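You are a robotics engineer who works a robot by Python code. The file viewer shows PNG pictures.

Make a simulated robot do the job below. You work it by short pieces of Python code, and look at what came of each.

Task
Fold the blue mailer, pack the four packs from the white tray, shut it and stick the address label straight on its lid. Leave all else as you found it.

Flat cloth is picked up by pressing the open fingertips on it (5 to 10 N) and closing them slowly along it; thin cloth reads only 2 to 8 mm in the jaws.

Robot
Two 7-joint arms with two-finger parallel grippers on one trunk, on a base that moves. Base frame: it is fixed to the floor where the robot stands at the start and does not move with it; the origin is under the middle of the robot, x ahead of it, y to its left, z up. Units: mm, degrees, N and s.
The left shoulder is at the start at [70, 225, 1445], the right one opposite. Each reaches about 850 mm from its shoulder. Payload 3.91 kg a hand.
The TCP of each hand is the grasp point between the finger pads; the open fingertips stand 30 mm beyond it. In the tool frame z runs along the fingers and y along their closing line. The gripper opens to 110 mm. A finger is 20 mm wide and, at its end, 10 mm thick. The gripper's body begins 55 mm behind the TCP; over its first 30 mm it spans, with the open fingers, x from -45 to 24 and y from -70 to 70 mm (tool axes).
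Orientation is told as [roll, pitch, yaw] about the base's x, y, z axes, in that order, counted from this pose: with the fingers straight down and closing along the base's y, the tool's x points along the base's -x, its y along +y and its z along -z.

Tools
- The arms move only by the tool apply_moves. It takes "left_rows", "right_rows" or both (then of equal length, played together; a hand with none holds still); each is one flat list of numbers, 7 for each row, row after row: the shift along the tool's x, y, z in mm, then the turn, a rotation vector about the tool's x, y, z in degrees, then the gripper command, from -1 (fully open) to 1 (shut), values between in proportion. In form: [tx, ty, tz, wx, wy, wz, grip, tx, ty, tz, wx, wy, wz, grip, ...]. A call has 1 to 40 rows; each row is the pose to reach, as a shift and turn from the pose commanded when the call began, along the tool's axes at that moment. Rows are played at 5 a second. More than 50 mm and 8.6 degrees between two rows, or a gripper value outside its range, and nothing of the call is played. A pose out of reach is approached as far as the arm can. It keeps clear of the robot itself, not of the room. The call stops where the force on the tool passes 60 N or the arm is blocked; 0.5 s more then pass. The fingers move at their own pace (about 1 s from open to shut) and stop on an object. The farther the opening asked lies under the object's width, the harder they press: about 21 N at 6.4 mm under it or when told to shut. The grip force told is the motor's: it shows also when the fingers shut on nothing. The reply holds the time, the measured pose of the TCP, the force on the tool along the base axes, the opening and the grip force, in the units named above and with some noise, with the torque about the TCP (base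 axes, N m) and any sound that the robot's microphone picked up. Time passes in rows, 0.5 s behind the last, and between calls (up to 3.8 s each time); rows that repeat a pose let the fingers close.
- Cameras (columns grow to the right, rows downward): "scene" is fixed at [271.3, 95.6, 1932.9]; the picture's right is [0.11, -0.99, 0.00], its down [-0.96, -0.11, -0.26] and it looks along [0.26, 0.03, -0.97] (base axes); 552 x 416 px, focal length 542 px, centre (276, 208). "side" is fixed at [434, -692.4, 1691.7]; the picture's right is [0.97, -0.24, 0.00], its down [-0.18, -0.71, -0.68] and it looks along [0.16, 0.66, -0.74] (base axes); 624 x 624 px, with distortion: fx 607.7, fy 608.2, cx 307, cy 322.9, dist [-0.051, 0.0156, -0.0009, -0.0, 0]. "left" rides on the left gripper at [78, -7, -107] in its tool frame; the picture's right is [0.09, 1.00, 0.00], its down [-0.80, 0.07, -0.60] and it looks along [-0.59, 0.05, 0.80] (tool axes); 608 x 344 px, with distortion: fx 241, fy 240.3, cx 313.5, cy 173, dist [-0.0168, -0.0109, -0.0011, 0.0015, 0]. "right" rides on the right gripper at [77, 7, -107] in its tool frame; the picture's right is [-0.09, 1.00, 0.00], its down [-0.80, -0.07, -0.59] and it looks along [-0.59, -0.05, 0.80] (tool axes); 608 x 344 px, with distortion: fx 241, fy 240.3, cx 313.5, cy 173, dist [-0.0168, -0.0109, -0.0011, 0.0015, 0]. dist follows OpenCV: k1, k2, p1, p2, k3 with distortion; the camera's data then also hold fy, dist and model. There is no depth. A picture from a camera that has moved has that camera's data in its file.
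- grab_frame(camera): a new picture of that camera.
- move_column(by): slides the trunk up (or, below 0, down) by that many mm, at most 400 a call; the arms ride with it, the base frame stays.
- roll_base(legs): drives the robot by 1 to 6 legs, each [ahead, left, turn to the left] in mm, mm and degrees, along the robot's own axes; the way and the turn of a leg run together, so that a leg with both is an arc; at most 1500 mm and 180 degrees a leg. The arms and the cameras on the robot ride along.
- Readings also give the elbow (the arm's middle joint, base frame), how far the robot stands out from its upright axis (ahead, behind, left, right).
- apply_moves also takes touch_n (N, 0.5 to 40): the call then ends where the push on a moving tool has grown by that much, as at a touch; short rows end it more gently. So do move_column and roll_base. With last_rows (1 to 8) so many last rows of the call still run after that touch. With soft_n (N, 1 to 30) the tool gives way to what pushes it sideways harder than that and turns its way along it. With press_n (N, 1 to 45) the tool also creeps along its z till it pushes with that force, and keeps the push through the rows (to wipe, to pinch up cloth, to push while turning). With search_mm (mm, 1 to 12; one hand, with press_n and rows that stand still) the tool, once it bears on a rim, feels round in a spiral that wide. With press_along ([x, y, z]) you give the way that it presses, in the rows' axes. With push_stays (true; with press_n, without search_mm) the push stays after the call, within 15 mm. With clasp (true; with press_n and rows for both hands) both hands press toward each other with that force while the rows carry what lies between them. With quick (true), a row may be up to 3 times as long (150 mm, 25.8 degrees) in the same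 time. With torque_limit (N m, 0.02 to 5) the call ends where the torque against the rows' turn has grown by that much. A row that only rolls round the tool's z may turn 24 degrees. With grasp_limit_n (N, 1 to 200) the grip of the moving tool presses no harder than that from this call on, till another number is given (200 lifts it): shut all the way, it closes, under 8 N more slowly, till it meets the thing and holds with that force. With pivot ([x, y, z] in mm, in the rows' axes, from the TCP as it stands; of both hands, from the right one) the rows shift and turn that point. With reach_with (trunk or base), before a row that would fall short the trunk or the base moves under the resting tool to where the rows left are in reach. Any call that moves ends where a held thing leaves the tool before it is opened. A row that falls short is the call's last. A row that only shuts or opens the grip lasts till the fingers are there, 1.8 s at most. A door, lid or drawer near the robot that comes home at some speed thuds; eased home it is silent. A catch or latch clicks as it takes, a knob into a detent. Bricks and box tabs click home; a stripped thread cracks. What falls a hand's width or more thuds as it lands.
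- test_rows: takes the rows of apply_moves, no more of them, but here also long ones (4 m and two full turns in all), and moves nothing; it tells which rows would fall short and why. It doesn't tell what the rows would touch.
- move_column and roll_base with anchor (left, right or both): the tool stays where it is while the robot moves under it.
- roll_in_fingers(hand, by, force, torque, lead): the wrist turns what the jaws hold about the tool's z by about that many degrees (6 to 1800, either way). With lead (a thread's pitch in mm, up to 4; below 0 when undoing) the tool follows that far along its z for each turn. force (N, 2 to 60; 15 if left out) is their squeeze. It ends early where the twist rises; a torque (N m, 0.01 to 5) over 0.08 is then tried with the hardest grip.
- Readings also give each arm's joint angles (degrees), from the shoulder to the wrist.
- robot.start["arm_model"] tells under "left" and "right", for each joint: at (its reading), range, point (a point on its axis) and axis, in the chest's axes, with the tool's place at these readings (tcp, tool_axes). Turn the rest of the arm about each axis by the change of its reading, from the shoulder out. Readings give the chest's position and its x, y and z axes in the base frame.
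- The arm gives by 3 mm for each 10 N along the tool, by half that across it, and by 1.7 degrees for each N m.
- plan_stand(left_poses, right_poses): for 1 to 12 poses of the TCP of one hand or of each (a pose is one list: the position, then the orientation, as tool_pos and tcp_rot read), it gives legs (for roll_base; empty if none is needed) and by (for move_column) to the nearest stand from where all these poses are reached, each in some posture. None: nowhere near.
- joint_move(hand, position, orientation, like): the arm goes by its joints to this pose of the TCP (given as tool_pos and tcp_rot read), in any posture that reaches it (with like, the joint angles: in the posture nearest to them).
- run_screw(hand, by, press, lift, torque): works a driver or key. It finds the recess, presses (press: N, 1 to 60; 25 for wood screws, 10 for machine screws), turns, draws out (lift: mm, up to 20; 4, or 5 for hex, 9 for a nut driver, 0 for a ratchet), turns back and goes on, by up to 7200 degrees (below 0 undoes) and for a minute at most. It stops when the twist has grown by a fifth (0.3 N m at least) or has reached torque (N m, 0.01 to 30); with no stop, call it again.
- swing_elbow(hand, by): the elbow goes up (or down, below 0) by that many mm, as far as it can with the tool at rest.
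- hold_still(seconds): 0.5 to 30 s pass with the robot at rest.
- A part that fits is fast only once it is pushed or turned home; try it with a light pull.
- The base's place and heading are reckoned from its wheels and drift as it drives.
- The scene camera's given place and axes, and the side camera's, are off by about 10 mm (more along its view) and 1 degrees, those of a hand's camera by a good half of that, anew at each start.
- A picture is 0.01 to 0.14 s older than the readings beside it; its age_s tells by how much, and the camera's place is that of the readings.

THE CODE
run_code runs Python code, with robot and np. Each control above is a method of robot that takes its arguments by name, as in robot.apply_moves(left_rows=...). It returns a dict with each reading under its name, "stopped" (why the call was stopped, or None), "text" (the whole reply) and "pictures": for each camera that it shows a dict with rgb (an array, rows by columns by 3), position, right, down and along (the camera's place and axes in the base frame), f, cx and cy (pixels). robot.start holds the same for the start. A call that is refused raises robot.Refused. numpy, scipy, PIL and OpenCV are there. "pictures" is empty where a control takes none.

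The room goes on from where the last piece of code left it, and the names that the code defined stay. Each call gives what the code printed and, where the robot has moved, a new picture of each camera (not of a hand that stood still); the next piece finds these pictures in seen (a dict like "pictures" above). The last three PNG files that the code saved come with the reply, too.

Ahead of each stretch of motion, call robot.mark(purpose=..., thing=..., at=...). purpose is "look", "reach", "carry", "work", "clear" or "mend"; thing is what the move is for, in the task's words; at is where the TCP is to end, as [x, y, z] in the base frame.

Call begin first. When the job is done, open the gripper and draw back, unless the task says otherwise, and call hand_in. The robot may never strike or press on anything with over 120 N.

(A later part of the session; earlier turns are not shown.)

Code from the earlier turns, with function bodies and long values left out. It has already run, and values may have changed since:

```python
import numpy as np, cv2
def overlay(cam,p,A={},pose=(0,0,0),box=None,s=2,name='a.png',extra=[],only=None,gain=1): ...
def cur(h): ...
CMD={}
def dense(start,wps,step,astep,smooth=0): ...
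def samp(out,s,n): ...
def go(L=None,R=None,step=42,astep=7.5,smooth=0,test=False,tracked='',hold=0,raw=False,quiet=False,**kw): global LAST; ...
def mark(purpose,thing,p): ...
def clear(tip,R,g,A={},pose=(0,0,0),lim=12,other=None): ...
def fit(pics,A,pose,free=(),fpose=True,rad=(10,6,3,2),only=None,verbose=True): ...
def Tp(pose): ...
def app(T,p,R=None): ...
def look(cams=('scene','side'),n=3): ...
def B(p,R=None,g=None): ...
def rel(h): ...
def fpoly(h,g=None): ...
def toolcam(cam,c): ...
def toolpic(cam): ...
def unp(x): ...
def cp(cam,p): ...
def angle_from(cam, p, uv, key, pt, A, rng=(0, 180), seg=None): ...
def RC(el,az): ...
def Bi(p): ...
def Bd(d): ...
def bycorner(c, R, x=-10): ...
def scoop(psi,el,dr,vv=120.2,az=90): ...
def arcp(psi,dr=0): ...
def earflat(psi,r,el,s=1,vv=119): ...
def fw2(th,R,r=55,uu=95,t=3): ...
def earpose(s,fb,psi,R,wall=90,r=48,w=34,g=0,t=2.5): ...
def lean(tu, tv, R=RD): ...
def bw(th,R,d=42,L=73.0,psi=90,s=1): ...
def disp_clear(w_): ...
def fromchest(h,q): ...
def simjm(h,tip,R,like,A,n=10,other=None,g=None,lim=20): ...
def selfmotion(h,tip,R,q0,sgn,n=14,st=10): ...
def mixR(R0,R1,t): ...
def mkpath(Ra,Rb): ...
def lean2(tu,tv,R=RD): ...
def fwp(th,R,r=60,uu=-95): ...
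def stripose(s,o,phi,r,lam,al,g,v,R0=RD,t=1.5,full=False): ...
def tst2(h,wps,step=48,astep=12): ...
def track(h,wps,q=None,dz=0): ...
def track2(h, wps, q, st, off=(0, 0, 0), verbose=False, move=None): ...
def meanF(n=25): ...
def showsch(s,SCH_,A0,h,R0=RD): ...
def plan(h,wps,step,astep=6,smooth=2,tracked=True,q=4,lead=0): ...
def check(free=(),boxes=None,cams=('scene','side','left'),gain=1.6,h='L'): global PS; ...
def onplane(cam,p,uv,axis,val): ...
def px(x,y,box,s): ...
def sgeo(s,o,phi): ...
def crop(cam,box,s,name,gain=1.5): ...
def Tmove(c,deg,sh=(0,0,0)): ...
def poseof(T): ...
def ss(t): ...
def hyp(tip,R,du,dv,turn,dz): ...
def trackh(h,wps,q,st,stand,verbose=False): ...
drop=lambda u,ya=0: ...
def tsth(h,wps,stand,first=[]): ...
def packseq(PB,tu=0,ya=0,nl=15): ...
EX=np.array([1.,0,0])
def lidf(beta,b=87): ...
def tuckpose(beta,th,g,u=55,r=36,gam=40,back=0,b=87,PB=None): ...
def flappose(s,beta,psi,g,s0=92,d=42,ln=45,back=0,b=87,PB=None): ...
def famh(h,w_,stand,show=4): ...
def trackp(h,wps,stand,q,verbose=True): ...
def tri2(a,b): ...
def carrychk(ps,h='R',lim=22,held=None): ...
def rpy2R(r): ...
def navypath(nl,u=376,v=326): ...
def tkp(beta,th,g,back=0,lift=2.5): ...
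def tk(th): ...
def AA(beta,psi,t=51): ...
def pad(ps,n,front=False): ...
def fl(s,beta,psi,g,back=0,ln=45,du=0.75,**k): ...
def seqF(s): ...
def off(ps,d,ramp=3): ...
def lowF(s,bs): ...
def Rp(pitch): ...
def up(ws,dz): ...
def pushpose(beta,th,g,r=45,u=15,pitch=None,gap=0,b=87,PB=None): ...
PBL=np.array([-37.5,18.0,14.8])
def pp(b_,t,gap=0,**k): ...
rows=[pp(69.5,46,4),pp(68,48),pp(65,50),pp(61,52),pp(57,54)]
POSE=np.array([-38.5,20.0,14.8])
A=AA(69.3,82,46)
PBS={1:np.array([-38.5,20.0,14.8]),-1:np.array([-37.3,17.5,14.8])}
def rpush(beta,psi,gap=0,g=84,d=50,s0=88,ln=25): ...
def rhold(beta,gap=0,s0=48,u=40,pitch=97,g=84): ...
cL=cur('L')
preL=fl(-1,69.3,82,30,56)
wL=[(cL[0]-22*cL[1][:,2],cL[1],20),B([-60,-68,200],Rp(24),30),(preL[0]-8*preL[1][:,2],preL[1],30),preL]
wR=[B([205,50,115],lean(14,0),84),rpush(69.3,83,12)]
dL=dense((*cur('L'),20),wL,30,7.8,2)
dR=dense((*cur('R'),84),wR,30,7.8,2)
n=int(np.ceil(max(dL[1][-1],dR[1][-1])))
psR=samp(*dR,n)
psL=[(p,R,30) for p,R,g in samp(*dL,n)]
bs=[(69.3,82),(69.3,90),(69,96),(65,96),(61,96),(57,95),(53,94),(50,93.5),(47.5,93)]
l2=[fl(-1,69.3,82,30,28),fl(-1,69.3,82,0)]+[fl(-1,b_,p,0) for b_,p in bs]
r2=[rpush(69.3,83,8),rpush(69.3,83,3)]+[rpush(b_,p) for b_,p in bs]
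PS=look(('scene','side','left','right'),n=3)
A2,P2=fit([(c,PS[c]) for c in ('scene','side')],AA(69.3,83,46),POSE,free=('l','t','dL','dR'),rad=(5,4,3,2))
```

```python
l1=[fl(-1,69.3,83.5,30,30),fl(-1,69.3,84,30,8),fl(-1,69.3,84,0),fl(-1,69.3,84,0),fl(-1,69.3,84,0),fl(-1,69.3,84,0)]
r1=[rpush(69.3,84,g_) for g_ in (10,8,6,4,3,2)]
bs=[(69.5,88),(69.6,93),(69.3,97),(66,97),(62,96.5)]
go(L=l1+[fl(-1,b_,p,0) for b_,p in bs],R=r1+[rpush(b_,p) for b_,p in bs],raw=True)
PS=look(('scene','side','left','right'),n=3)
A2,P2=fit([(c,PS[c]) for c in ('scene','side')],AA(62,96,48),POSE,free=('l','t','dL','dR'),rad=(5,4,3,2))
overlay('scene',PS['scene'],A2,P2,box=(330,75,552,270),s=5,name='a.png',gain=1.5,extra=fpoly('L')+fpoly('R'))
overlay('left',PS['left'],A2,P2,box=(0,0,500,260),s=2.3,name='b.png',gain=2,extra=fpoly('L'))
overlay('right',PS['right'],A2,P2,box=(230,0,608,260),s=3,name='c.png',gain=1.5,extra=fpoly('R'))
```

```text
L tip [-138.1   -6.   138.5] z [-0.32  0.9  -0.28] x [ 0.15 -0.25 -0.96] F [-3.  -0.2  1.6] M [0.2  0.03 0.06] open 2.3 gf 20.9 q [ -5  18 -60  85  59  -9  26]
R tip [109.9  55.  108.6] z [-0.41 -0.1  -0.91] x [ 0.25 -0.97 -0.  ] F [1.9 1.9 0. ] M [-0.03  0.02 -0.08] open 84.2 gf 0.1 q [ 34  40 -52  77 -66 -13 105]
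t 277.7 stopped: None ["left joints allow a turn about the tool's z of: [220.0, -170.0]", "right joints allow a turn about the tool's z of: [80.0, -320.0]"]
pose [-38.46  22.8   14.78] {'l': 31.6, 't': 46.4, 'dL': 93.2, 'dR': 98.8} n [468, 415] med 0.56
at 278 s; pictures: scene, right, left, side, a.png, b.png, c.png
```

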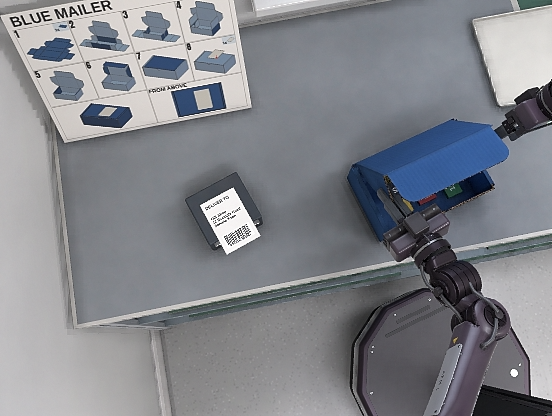

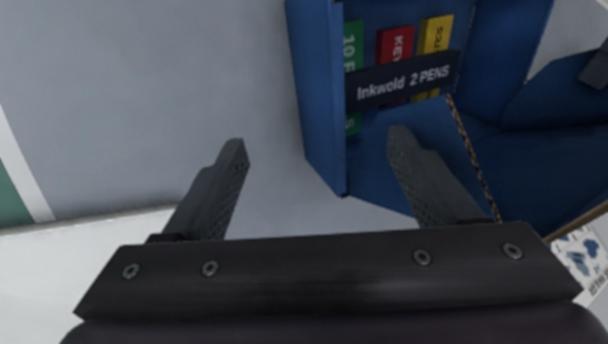

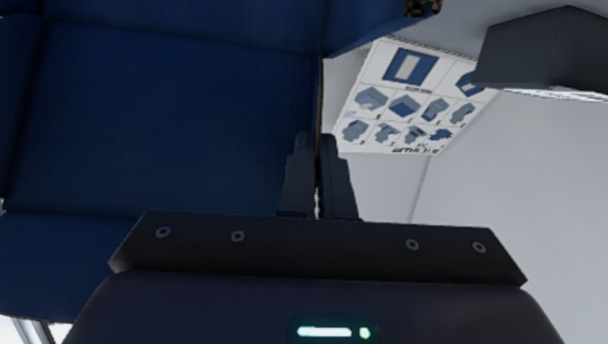

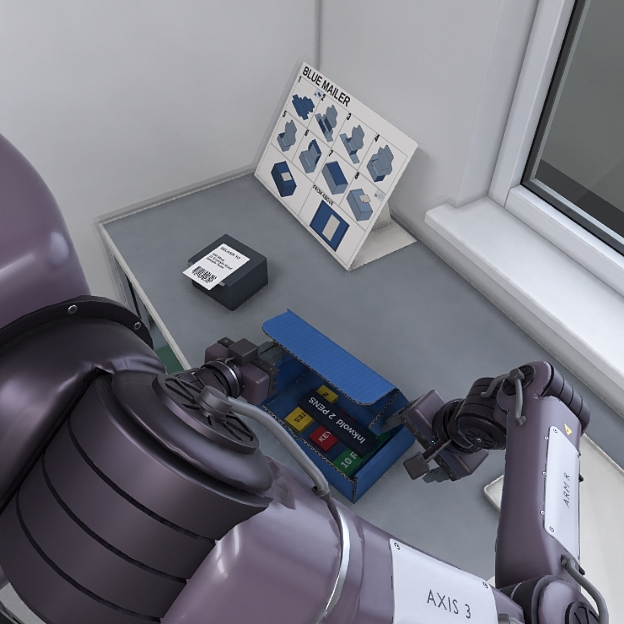

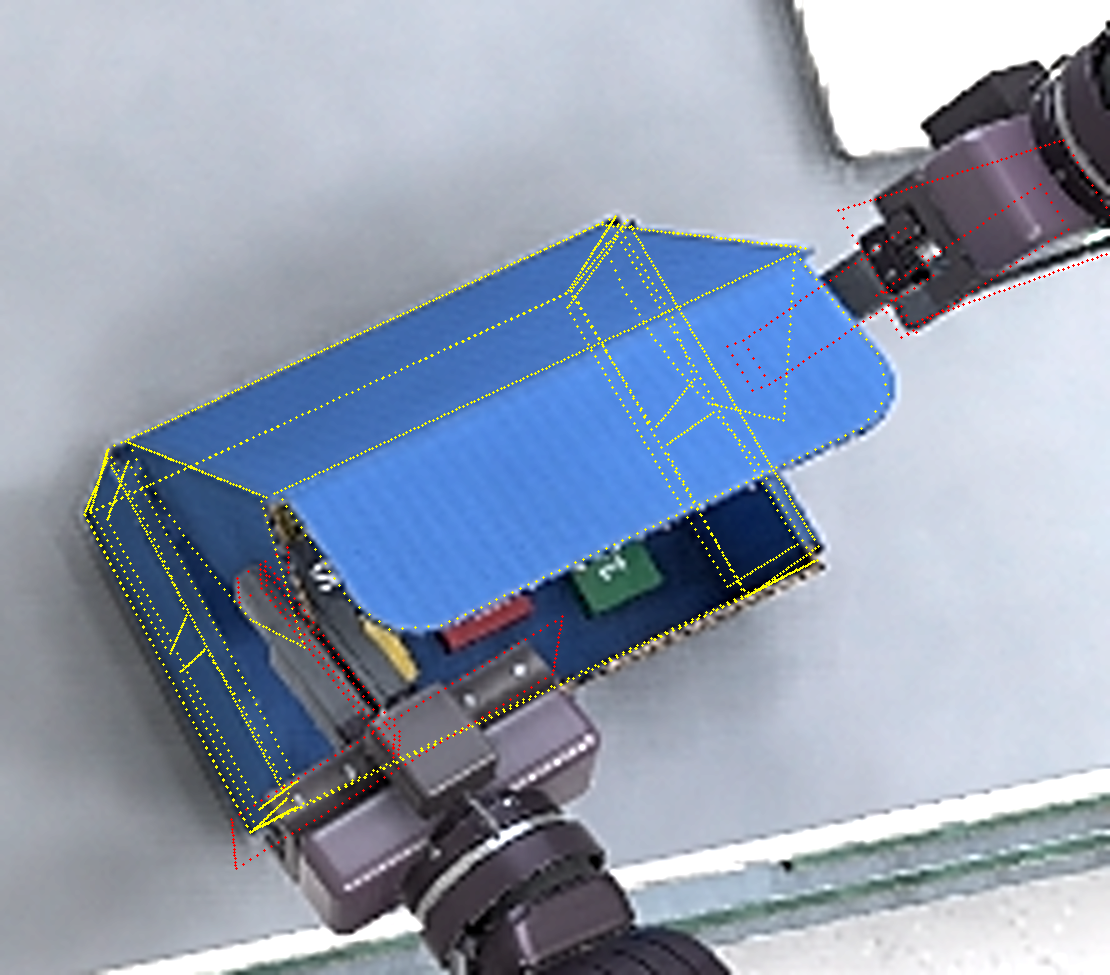

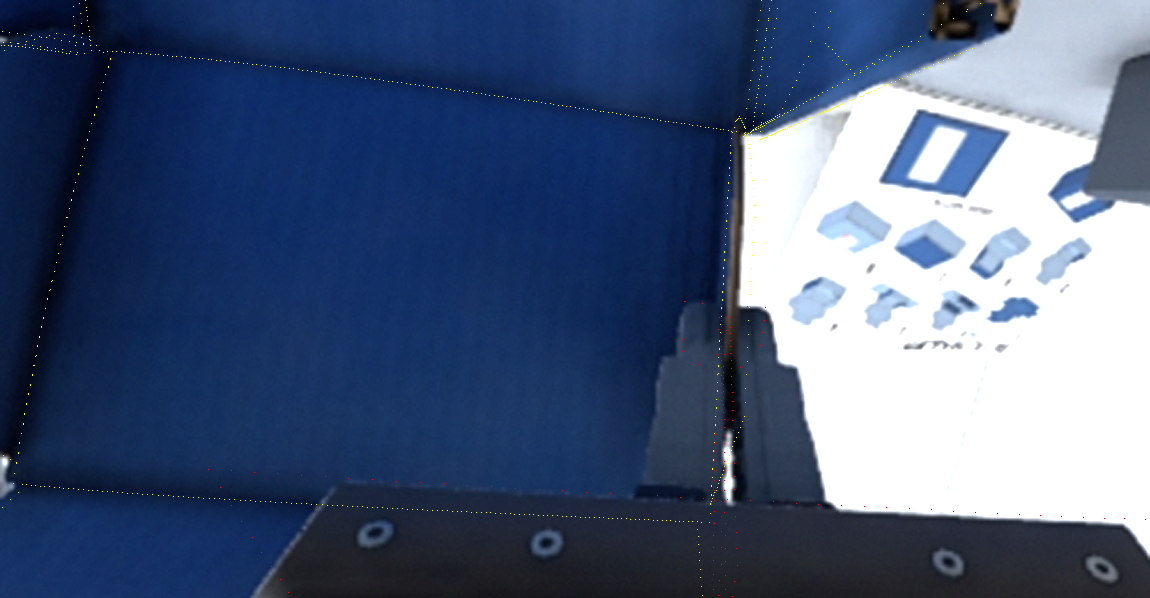

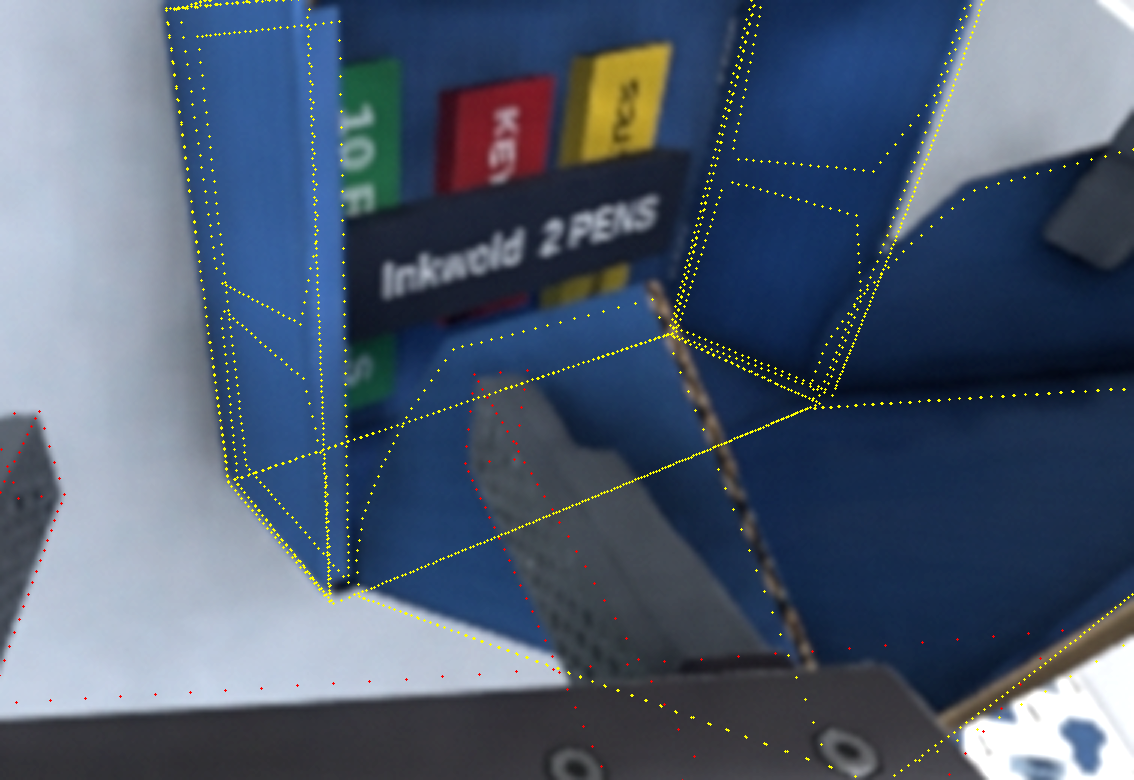

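```python
bs=[(58,96),(54,95),(51,94),(48,93.5),(46,93)]
l3=[fl(-1,b_,p,0) for b_,p in bs]; r3=[rpush(b_,p) for b_,p in bs]
st=r3[-1]
wR=[(st[0]+Bd([14,4,6]),st[1],84),B([190,70,112],mixR(lean(25,0),Rp(97),0.5),84),B([150,82,130],Rp(97),84),B([50,78,126],Rp(97),84),rhold(46,7)]
d=dense(st,wR,34,7.5,2); r4=samp(*d,int(np.ceil(d[1][-1])))
for b_ in r4: print(np.round(Bi(b_[0])),clear(*b_,AA(46,90,46),POSE,lim=18,other=l3[-1]))
print(clear(*l3[-1][:2],3,AA(46,93,46),POSE,lim=25))
go(L=l3+[l3[-1]]*len(r4),R=r3+r4,raw=True,tracked='LR',test=True);
```

```text
[174.   3.  94.] {'fp-dR': 15.7, 'hands': 185.0}
[181.  32. 102.] {'hands': 205.0}
[188.  61. 110.] {'hands': 228.0}
[175.  74. 119.] {'hands': 227.0}
[154.  81. 128.] {'hands': 216.0}
[124.  81. 129.] {'hands': 189.0}
[ 93.  80. 128.] {'hands': 162.0}
[ 62.  78. 126.] {'hands': 136.0}
[ 40.  63. 117.] {'fp-l': 8.5, 'fm-l': 8.5, 'hands': 109.0}
{'fp-dL': 1.9, 'fp-oL': 24.6, 'fp-rL': 24.5, 'fp-iL': 24.7, 'fm-dL': 1.1, 'body-f': 23.4, 'body-t': 23.1, 'cam-table': 23.2}
rows 14 every row is in reach
at 278 s; pictures: scene, side
```

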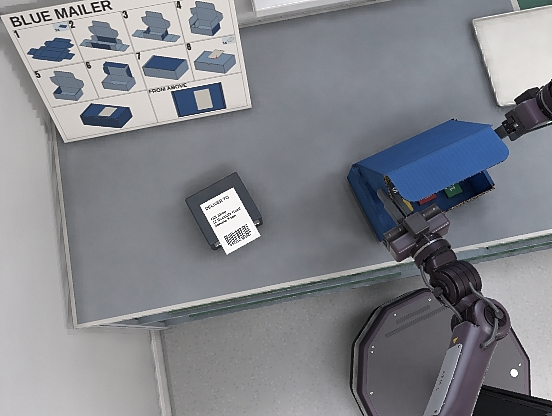

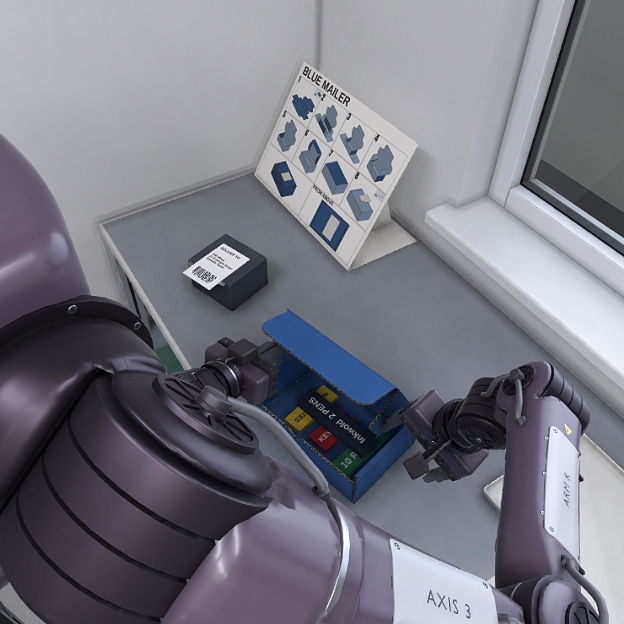

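```python
mark('work','mailer lid',l3[-1][0])
go(L=l3+[l3[-1]]*len(r4),R=r3+r4,raw=True,tracked='LR')
PS=look(('scene','side','left','right'),n=3)
A2,P2=fit([(c,PS[c]) for c in ('scene','side')],AA(46,90,46),POSE,free=('l','t'),rad=(5,4,3,2))
overlay('scene',PS['scene'],A2,P2,box=(330,75,552,270),s=5,name='a.png',gain=1.5,extra=fpoly('L')+fpoly('R'))
overlay('side',PS['side'],A2,P2,box=(220,270,460,500),s=4.5,name='b.png',gain=1.6,extra=fpoly('R'))
overlay('right',PS['right'],A2,P2,box=(60,0,608,260),s=2.1,name='c.png',gain=1.5,extra=fpoly('R'))
```

```text
L tip [-137.6  -21.1  115.7] z [-0.29  0.96 -0.01] x [ 0.03 -0.   -1.  ] F [-0.2 -0.5  3.7] M [ 0.09  0.15 -0.04] open 2.3 gf 21.1 q [ -4  10 -60  60  67  16  39]
R tip [-17.   93.  118.2] z [ 0.03 -0.12 -0.99] x [ 0.25 -0.96  0.12] F [0.2 0.5 0.5] M [-0.03 -0.03  0.03] open 84.7 gf 0.1 q [ 61  -4 -66  23 -77 -31 110]
t 281.5 stopped: None ["left joints allow a turn about the tool's z of: [220.0, -170.0]", "right joints allow a turn about the tool's z of: [140.0, -330.0]"]
pose [-34.18  19.51  14.27] {'l': 46.0, 't': 50.4} n [554, 256] med 1.29
at 281 s; pictures: scene, right, left, side, a.png, b.png, c.png
```

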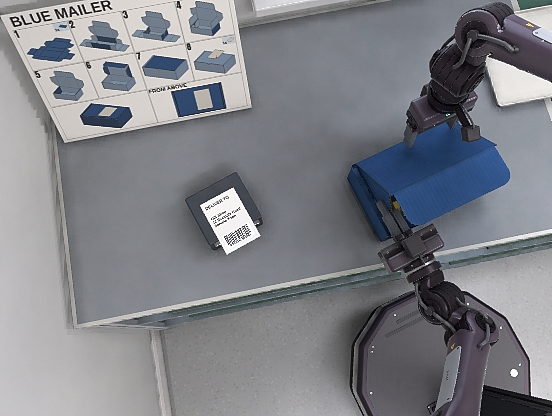

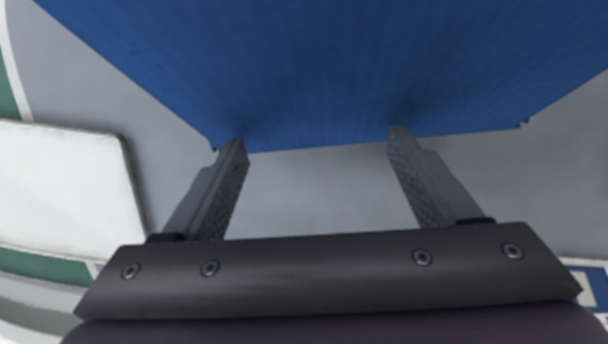

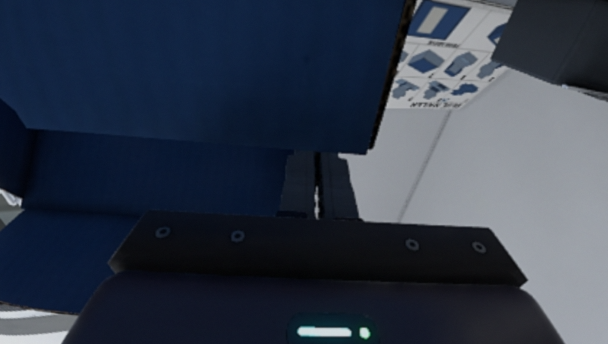

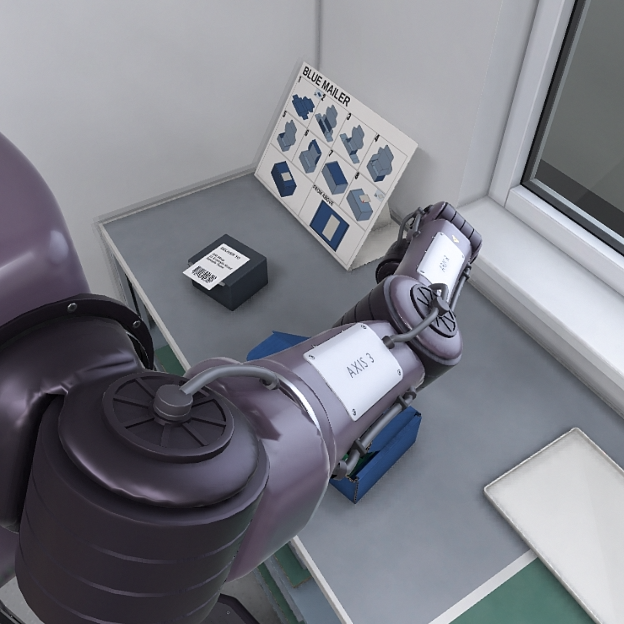

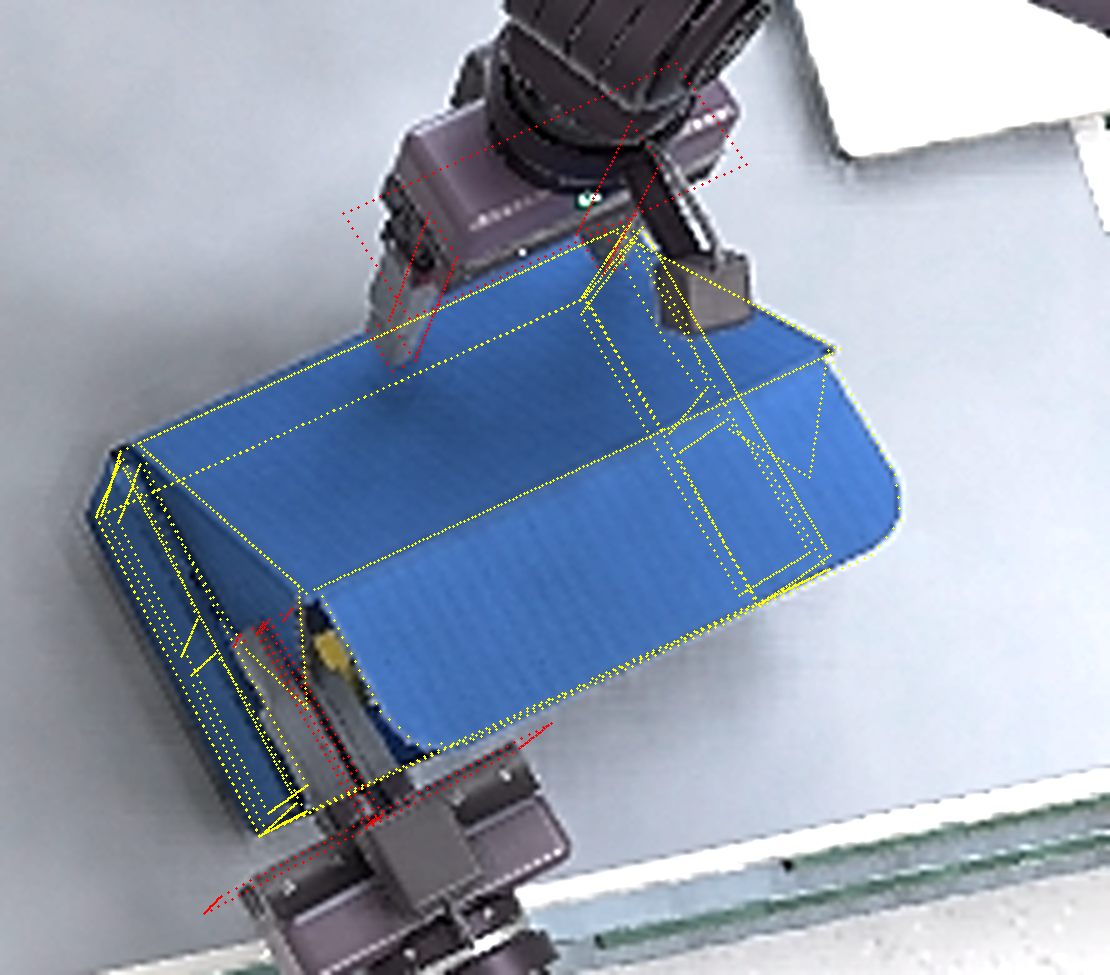

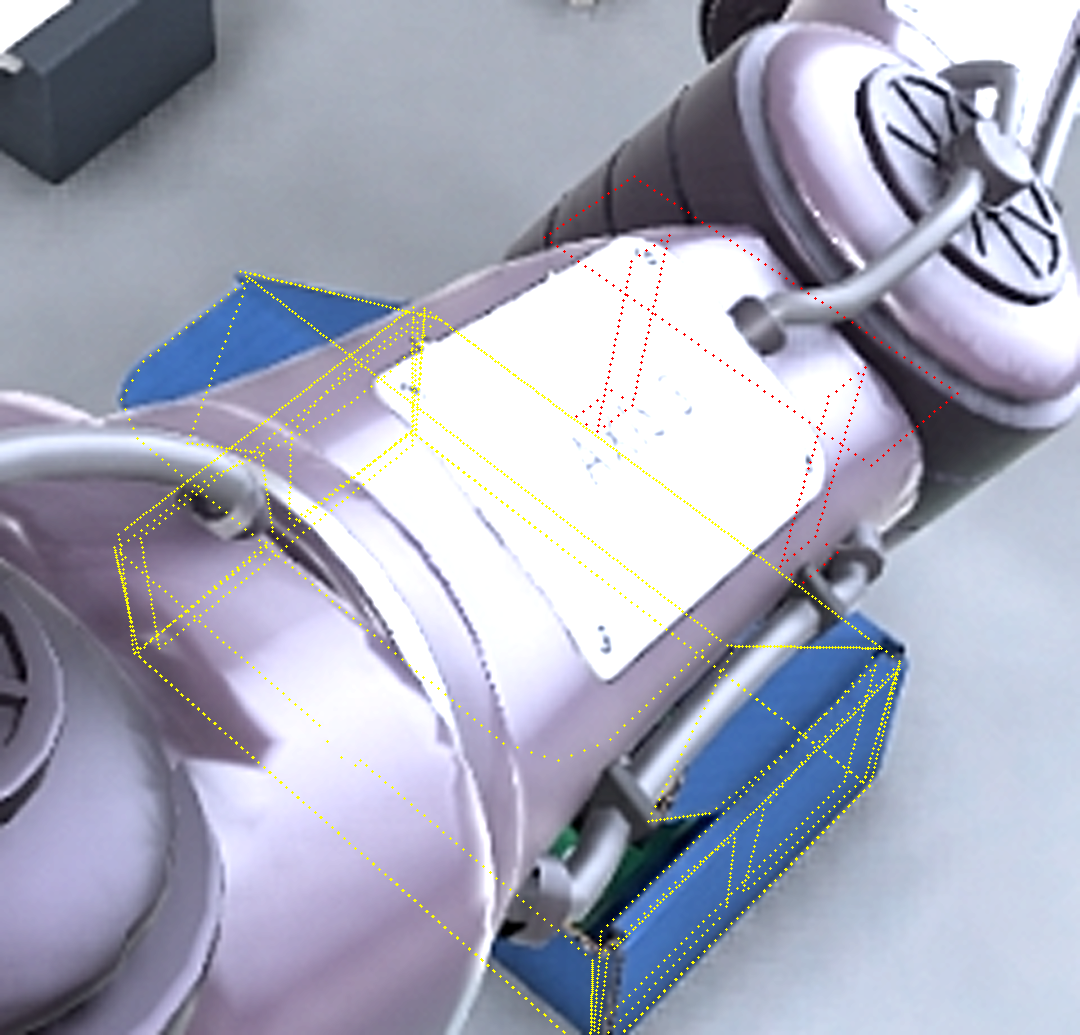

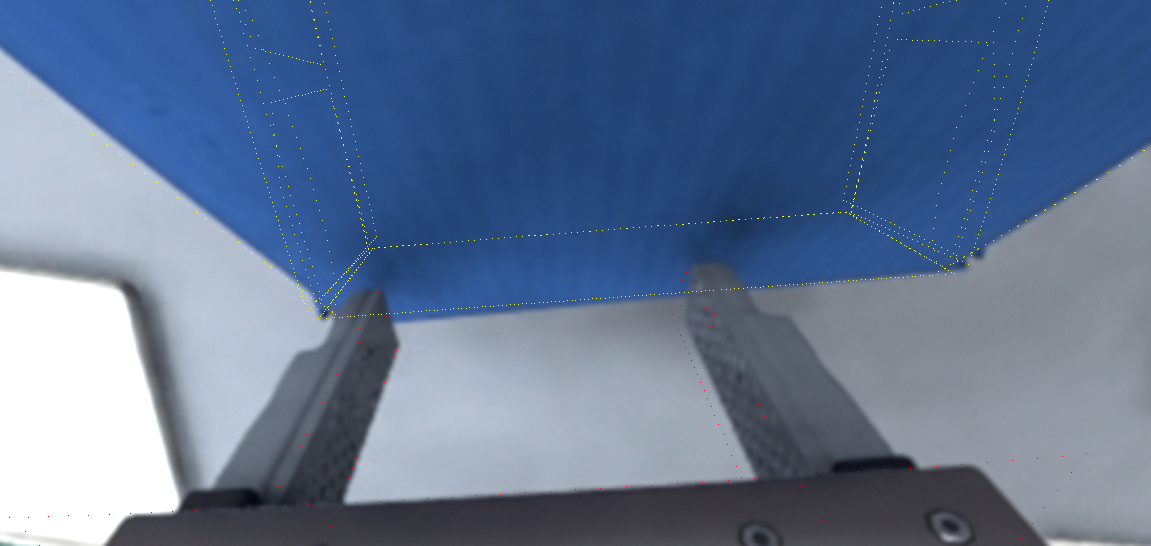

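```python
POSE=np.array([-37.2,20.3,14.5])
H,es,en=lidf(47)
p0,R0_,_=CMD['R']
rows=[(p0+Bd(en)*k,R0_,84) for k in (3,5.5,7.5,9,10.5,12)]
mark('work','mailer lid',rows[-2][0])
go(R=rows,raw=True,tracked='R',touch_n=2.0)
c=Bi(cur('R')[0]+9*cur('R')[1][:,0])-H; print('s,n of the finger edge',c@es,-c@en)
```

```text
L tip [-138.1  -21.1  115.9] z [-0.29  0.96 -0.01] x [ 0.03 -0.   -1.  ] F [0.6 0.3 0. ] M [-0.09  0.1  -0.01] open 2.3 gf 21.6 q [ -4  10 -60  60  67  16  38]
R tip [-16.6  88.6 112.8] z [ 0.03 -0.12 -0.99] x [ 0.25 -0.96  0.12] F [ 0.4 -0.4 -0.1] M [ 0.01  0.04 -0.02] open 84.7 gf 0.1 q [ 60  -3 -66  26 -77 -31 111]
t 283.0 stopped: stopped in row 5 (right hand): the force on the tool changed by as much as was asked; the commanded pose now lies on the row's line, as far along as the tool got ["right joints allow a turn about the tool's z of: [140.0, -330.0]", "stopped in row 5 (right hand): the force on the tool changed by as much as was asked; the commanded pose now lies on the row's line, as far along as the tool got"]
s,n of the finger edge 46.84467619334951 4.038902698624338
at 283 s; pictures: scene, right, left, side
```

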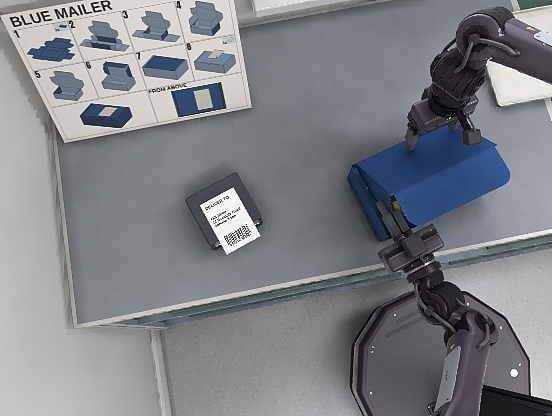

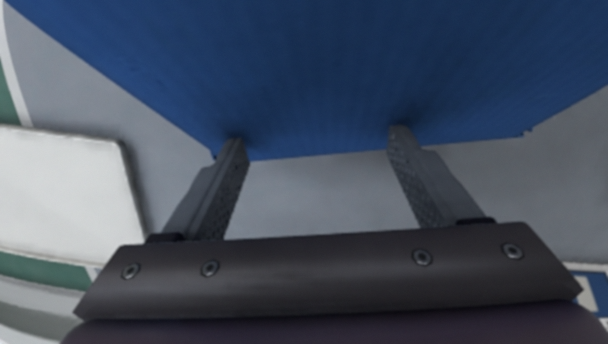

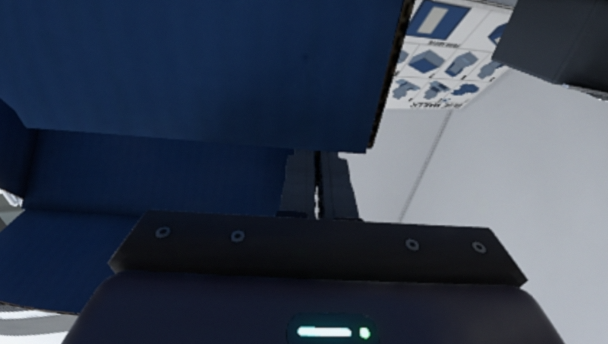

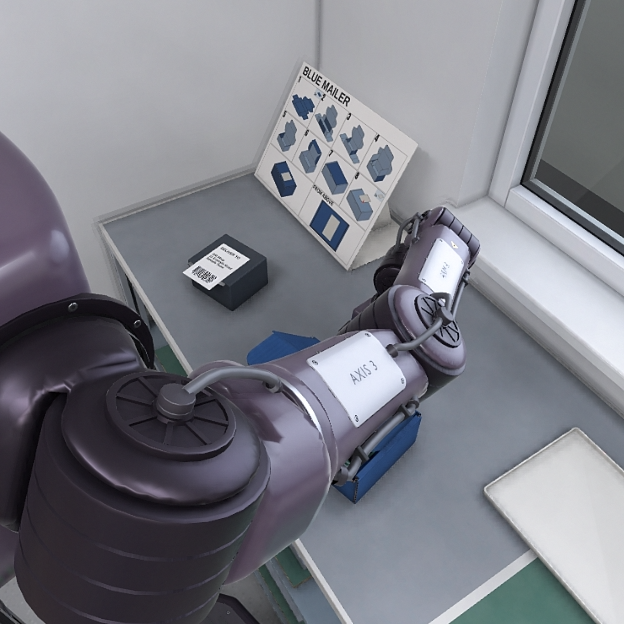

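```python
PBL=np.array([-36.5,18.3,14.5])
def pp(b_,t,gap=0,**k): return pushpose(b_,t,20,gap=gap,PB=PBL,**k)
pl,Rl=cur('L'); pr,Rr=cur('R')
hov=pp(47,47,14)
wL=[(pl-46*Rl[:,2],Rl,20),B([-128,-90,140],Rp(8),20),B([-120,-92,212],Rp(16),20),B([-70,-78,222],Rp(19),20),hov]
d=dense((pl,Rl,20),wL,36,7.8,2); psL=[(pl,Rl,20)]*3+samp(*d,int(np.ceil(d[1][-1])))
psR=[(pr+Bd(en)*0.7,Rr,84)]+[(pr+Bd(en)*1.4,Rr,84)]*(len(psL)-1)
for a in psL: print(np.round(Bi(a[0])),clear(*a,AA(48,90,47),POSE,lim=16,other=psR[-1]))
go(L=psL,R=psR,raw=True,test=True)
bstop=B([38,96,64],Rp(93),84)
print(tst2('R',[B([40,92,112],Rp(95),84),B([38,104,72],Rp(93),84),bstop]))
```

```text
[-108.  -15.  116.] {'fp-dL': 6.7, 'fm-dL': 11.7, 'hands': 95.0}
[-108.  -15.  116.] {'fp-dL': 6.7, 'fm-dL': 11.7, 'hands': 95.0}
[-108.  -15.  116.] {'fp-dL': 6.7, 'fm-dL': 11.7, 'hands': 95.0}
[-107.  -49.  116.] {'fp-dL': 6.6, 'fm-dL': 13.3, 'hands': 120.0}
[-117.  -75.  128.] {'hands': 148.0}
[-127.  -90.  151.] {'hands': 158.0}
[-123.  -91.  183.] {'fm-t': 7.1, 'hands': 142.0}
[-116.  -91.  213.] {'hands': 129.0}
[-84. -82. 219.] {'hands': 97.0}
[-52. -75. 220.] {'hands': 68.0}
[-18. -70. 215.] {'hands': 50.0}
[ 15. -65. 211.] {'fp-t': 12.9, 'fm-t': 12.9, 'hands': 46.0}
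rows 12 every row is in reach
every row is in reach
at 283 s; pictures: scene, side
```

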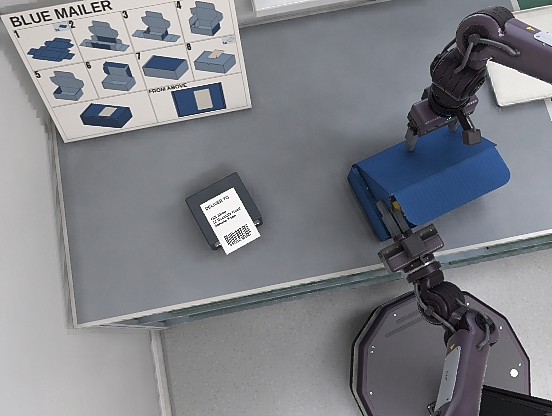

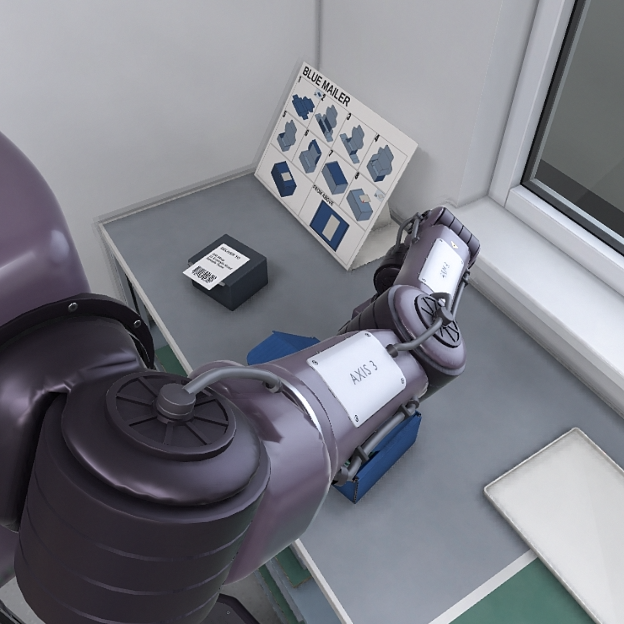

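```python
wL=[(pl-46*Rl[:,2],Rl,20),B([-128,-100,140],Rp(8),20)]
d=dense((pl,Rl,20),wL,34,7.8,2); psL=[(pl,Rl,20)]*3+samp(*d,int(np.ceil(d[1][-1])))
psR=[(pr+Bd(en)*0.7,Rr,84)]+[(pr+Bd(en)*1.4,Rr,84)]*(len(psL)-1)
mark('clear','mailer dust flap',wL[-1][0])
go(L=psL,R=psR,raw=True)
PS=look(('scene','side','left','right'),n=3)
A2,P2=fit([(c,PS[c]) for c in ('scene','side')],AA(47,90,47),POSE,free=('l','t'),rad=(5,4,3,2))
overlay('scene',PS['scene'],A2,P2,box=(330,75,552,270),s=5,name='a.png',gain=1.5,extra=fpoly('L')+fpoly('R'))
overlay('left',PS['left'],A2,P2,box=(0,0,500,260),s=2.3,name='b.png',gain=2,extra=fpoly('L'))
```

```text
L tip [-134.7 -109.8  136.9] z [-0.24  0.96 -0.14] x [ 0.04 -0.13 -0.99] F [-1.1  0.1  0.3] M [-0.01 -0.04  0.01] open 20.5 gf 0.1 q [-15  25 -65  86  68   9  30]
R tip [-15.7  87.1 112.8] z [ 0.03 -0.12 -0.99] x [ 0.25 -0.96  0.12] F [-1.2  0.6  2.6] M [-0.02 -0.1   0.02] open 84.4 gf 0.1 q [ 60  -3 -66  26 -77 -32 111]
t 285.2 stopped: None ["left joints allow a turn about the tool's z of: [210.0, -180.0]", "right joints allow a turn about the tool's z of: [140.0, -330.0]"]
pose [-34.33  21.17  13.96] {'l': 45.8, 't': 46.0} n [511, 328] med 0.91
at 285 s; pictures: scene, left, side, a.png, b.png
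```

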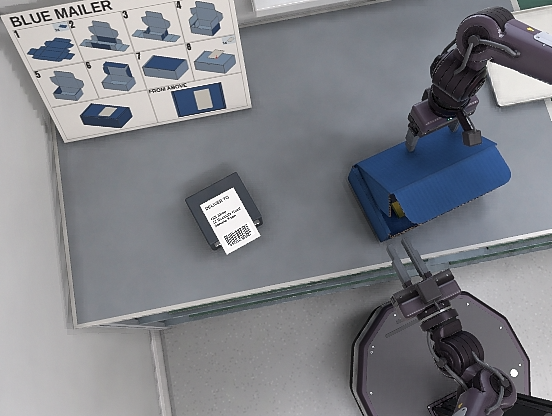

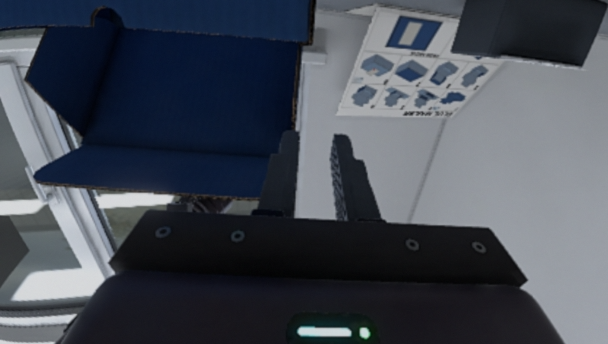

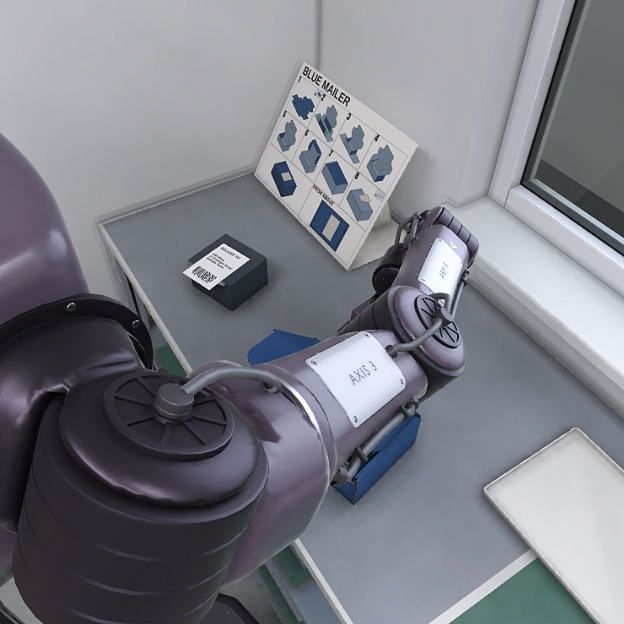

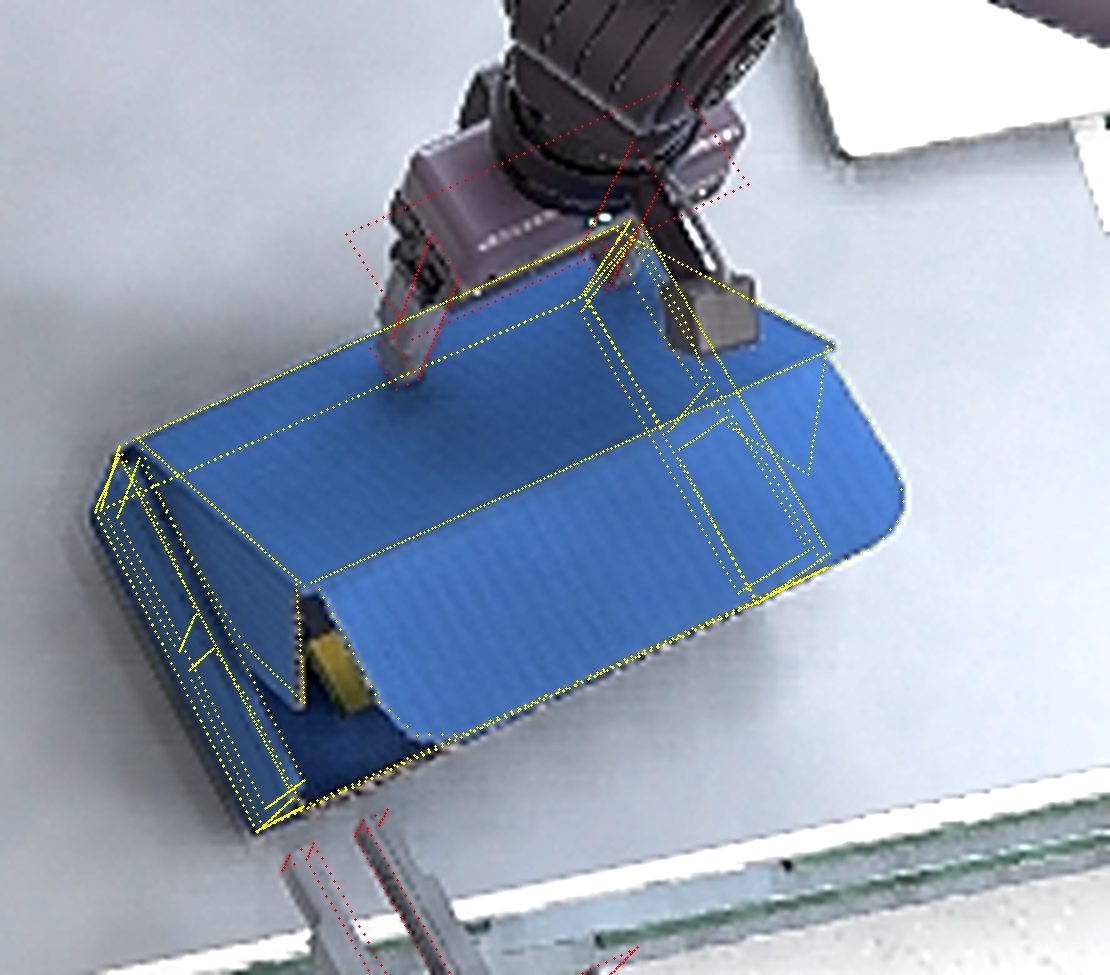

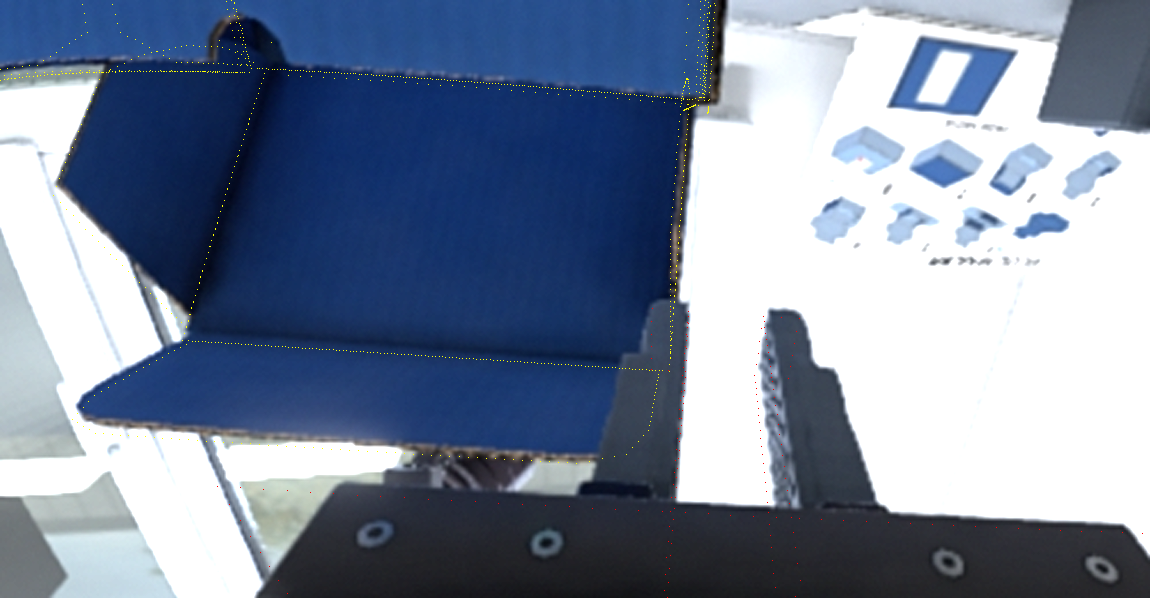

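```python
POSE=np.array([-34.8,20.8,14.0]); PBL=np.array([-34.3,19.0,14.0]); A=AA(47.5,90,46)
def pp(b_,t,gap=0,r=42,**k): return pushpose(b_,t,20,gap=gap,PB=PBL,r=r,**k)
hov=pp(47.5,46,12)
wL=[B([-120,-104,205],Rp(16),20),B([-70,-84,224],Rp(19),20),hov]
d=dense((*cur('L'),20),wL,36,7.8,2); psL=samp(*d,int(np.ceil(d[1][-1])))
print([clear(*a,A,POSE,lim=11) for a in psL])
psL+=[pp(47.5,46,3),pp(46.7,51),pp(44.7,56),pp(42,61)]
mark('work','mailer tuck flap',psL[-1][0])
go(L=psL,raw=True)
PS=look(('scene','side','left','right'),n=3)
A2,P2=fit([(c,PS[c]) for c in ('scene','side')],AA(42,90,61),POSE,free=('l','t'),rad=(5,4,3,2))
overlay('scene',PS['scene'],A2,P2,box=(330,75,552,270),s=5,name='a.png',gain=1.5,extra=fpoly('L')+fpoly('R'))
overlay('left',PS['left'],A2,P2,box=(0,0,608,260),s=1.9,name='b.png',gain=2,extra=fpoly('L'))
```

```text
[{}, {}, {}, {}, {}, {}, {}]
L tip [ -4.5 -41.7 175.8] z [-0.24  0.92 -0.31] x [ 0.08 -0.3  -0.95] F [ 1.1 -0.3  1.9] M [ 0.02  0.   -0.02] open 20.5 gf 0.1 q [-10   7 -69  88  67  -7   9]
R tip [-15.   86.  112.7] z [ 0.03 -0.12 -0.99] x [ 0.25 -0.96  0.12] F [-0.7  0.1 -0.3] M [ 0.01 -0.07 -0.01] open 84.3 gf 0.0 q [ 59  -3 -66  27 -77 -32 111]
t 287.9 stopped: None ["left joints allow a turn about the tool's z of: [190.0, -150.0]"]
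pose [-34.67  20.78  14.04] {'l': 47.2, 't': 67.7} n [501, 319] med 1.02
at 288 s; pictures: scene, left, side, a.png, b.png
```

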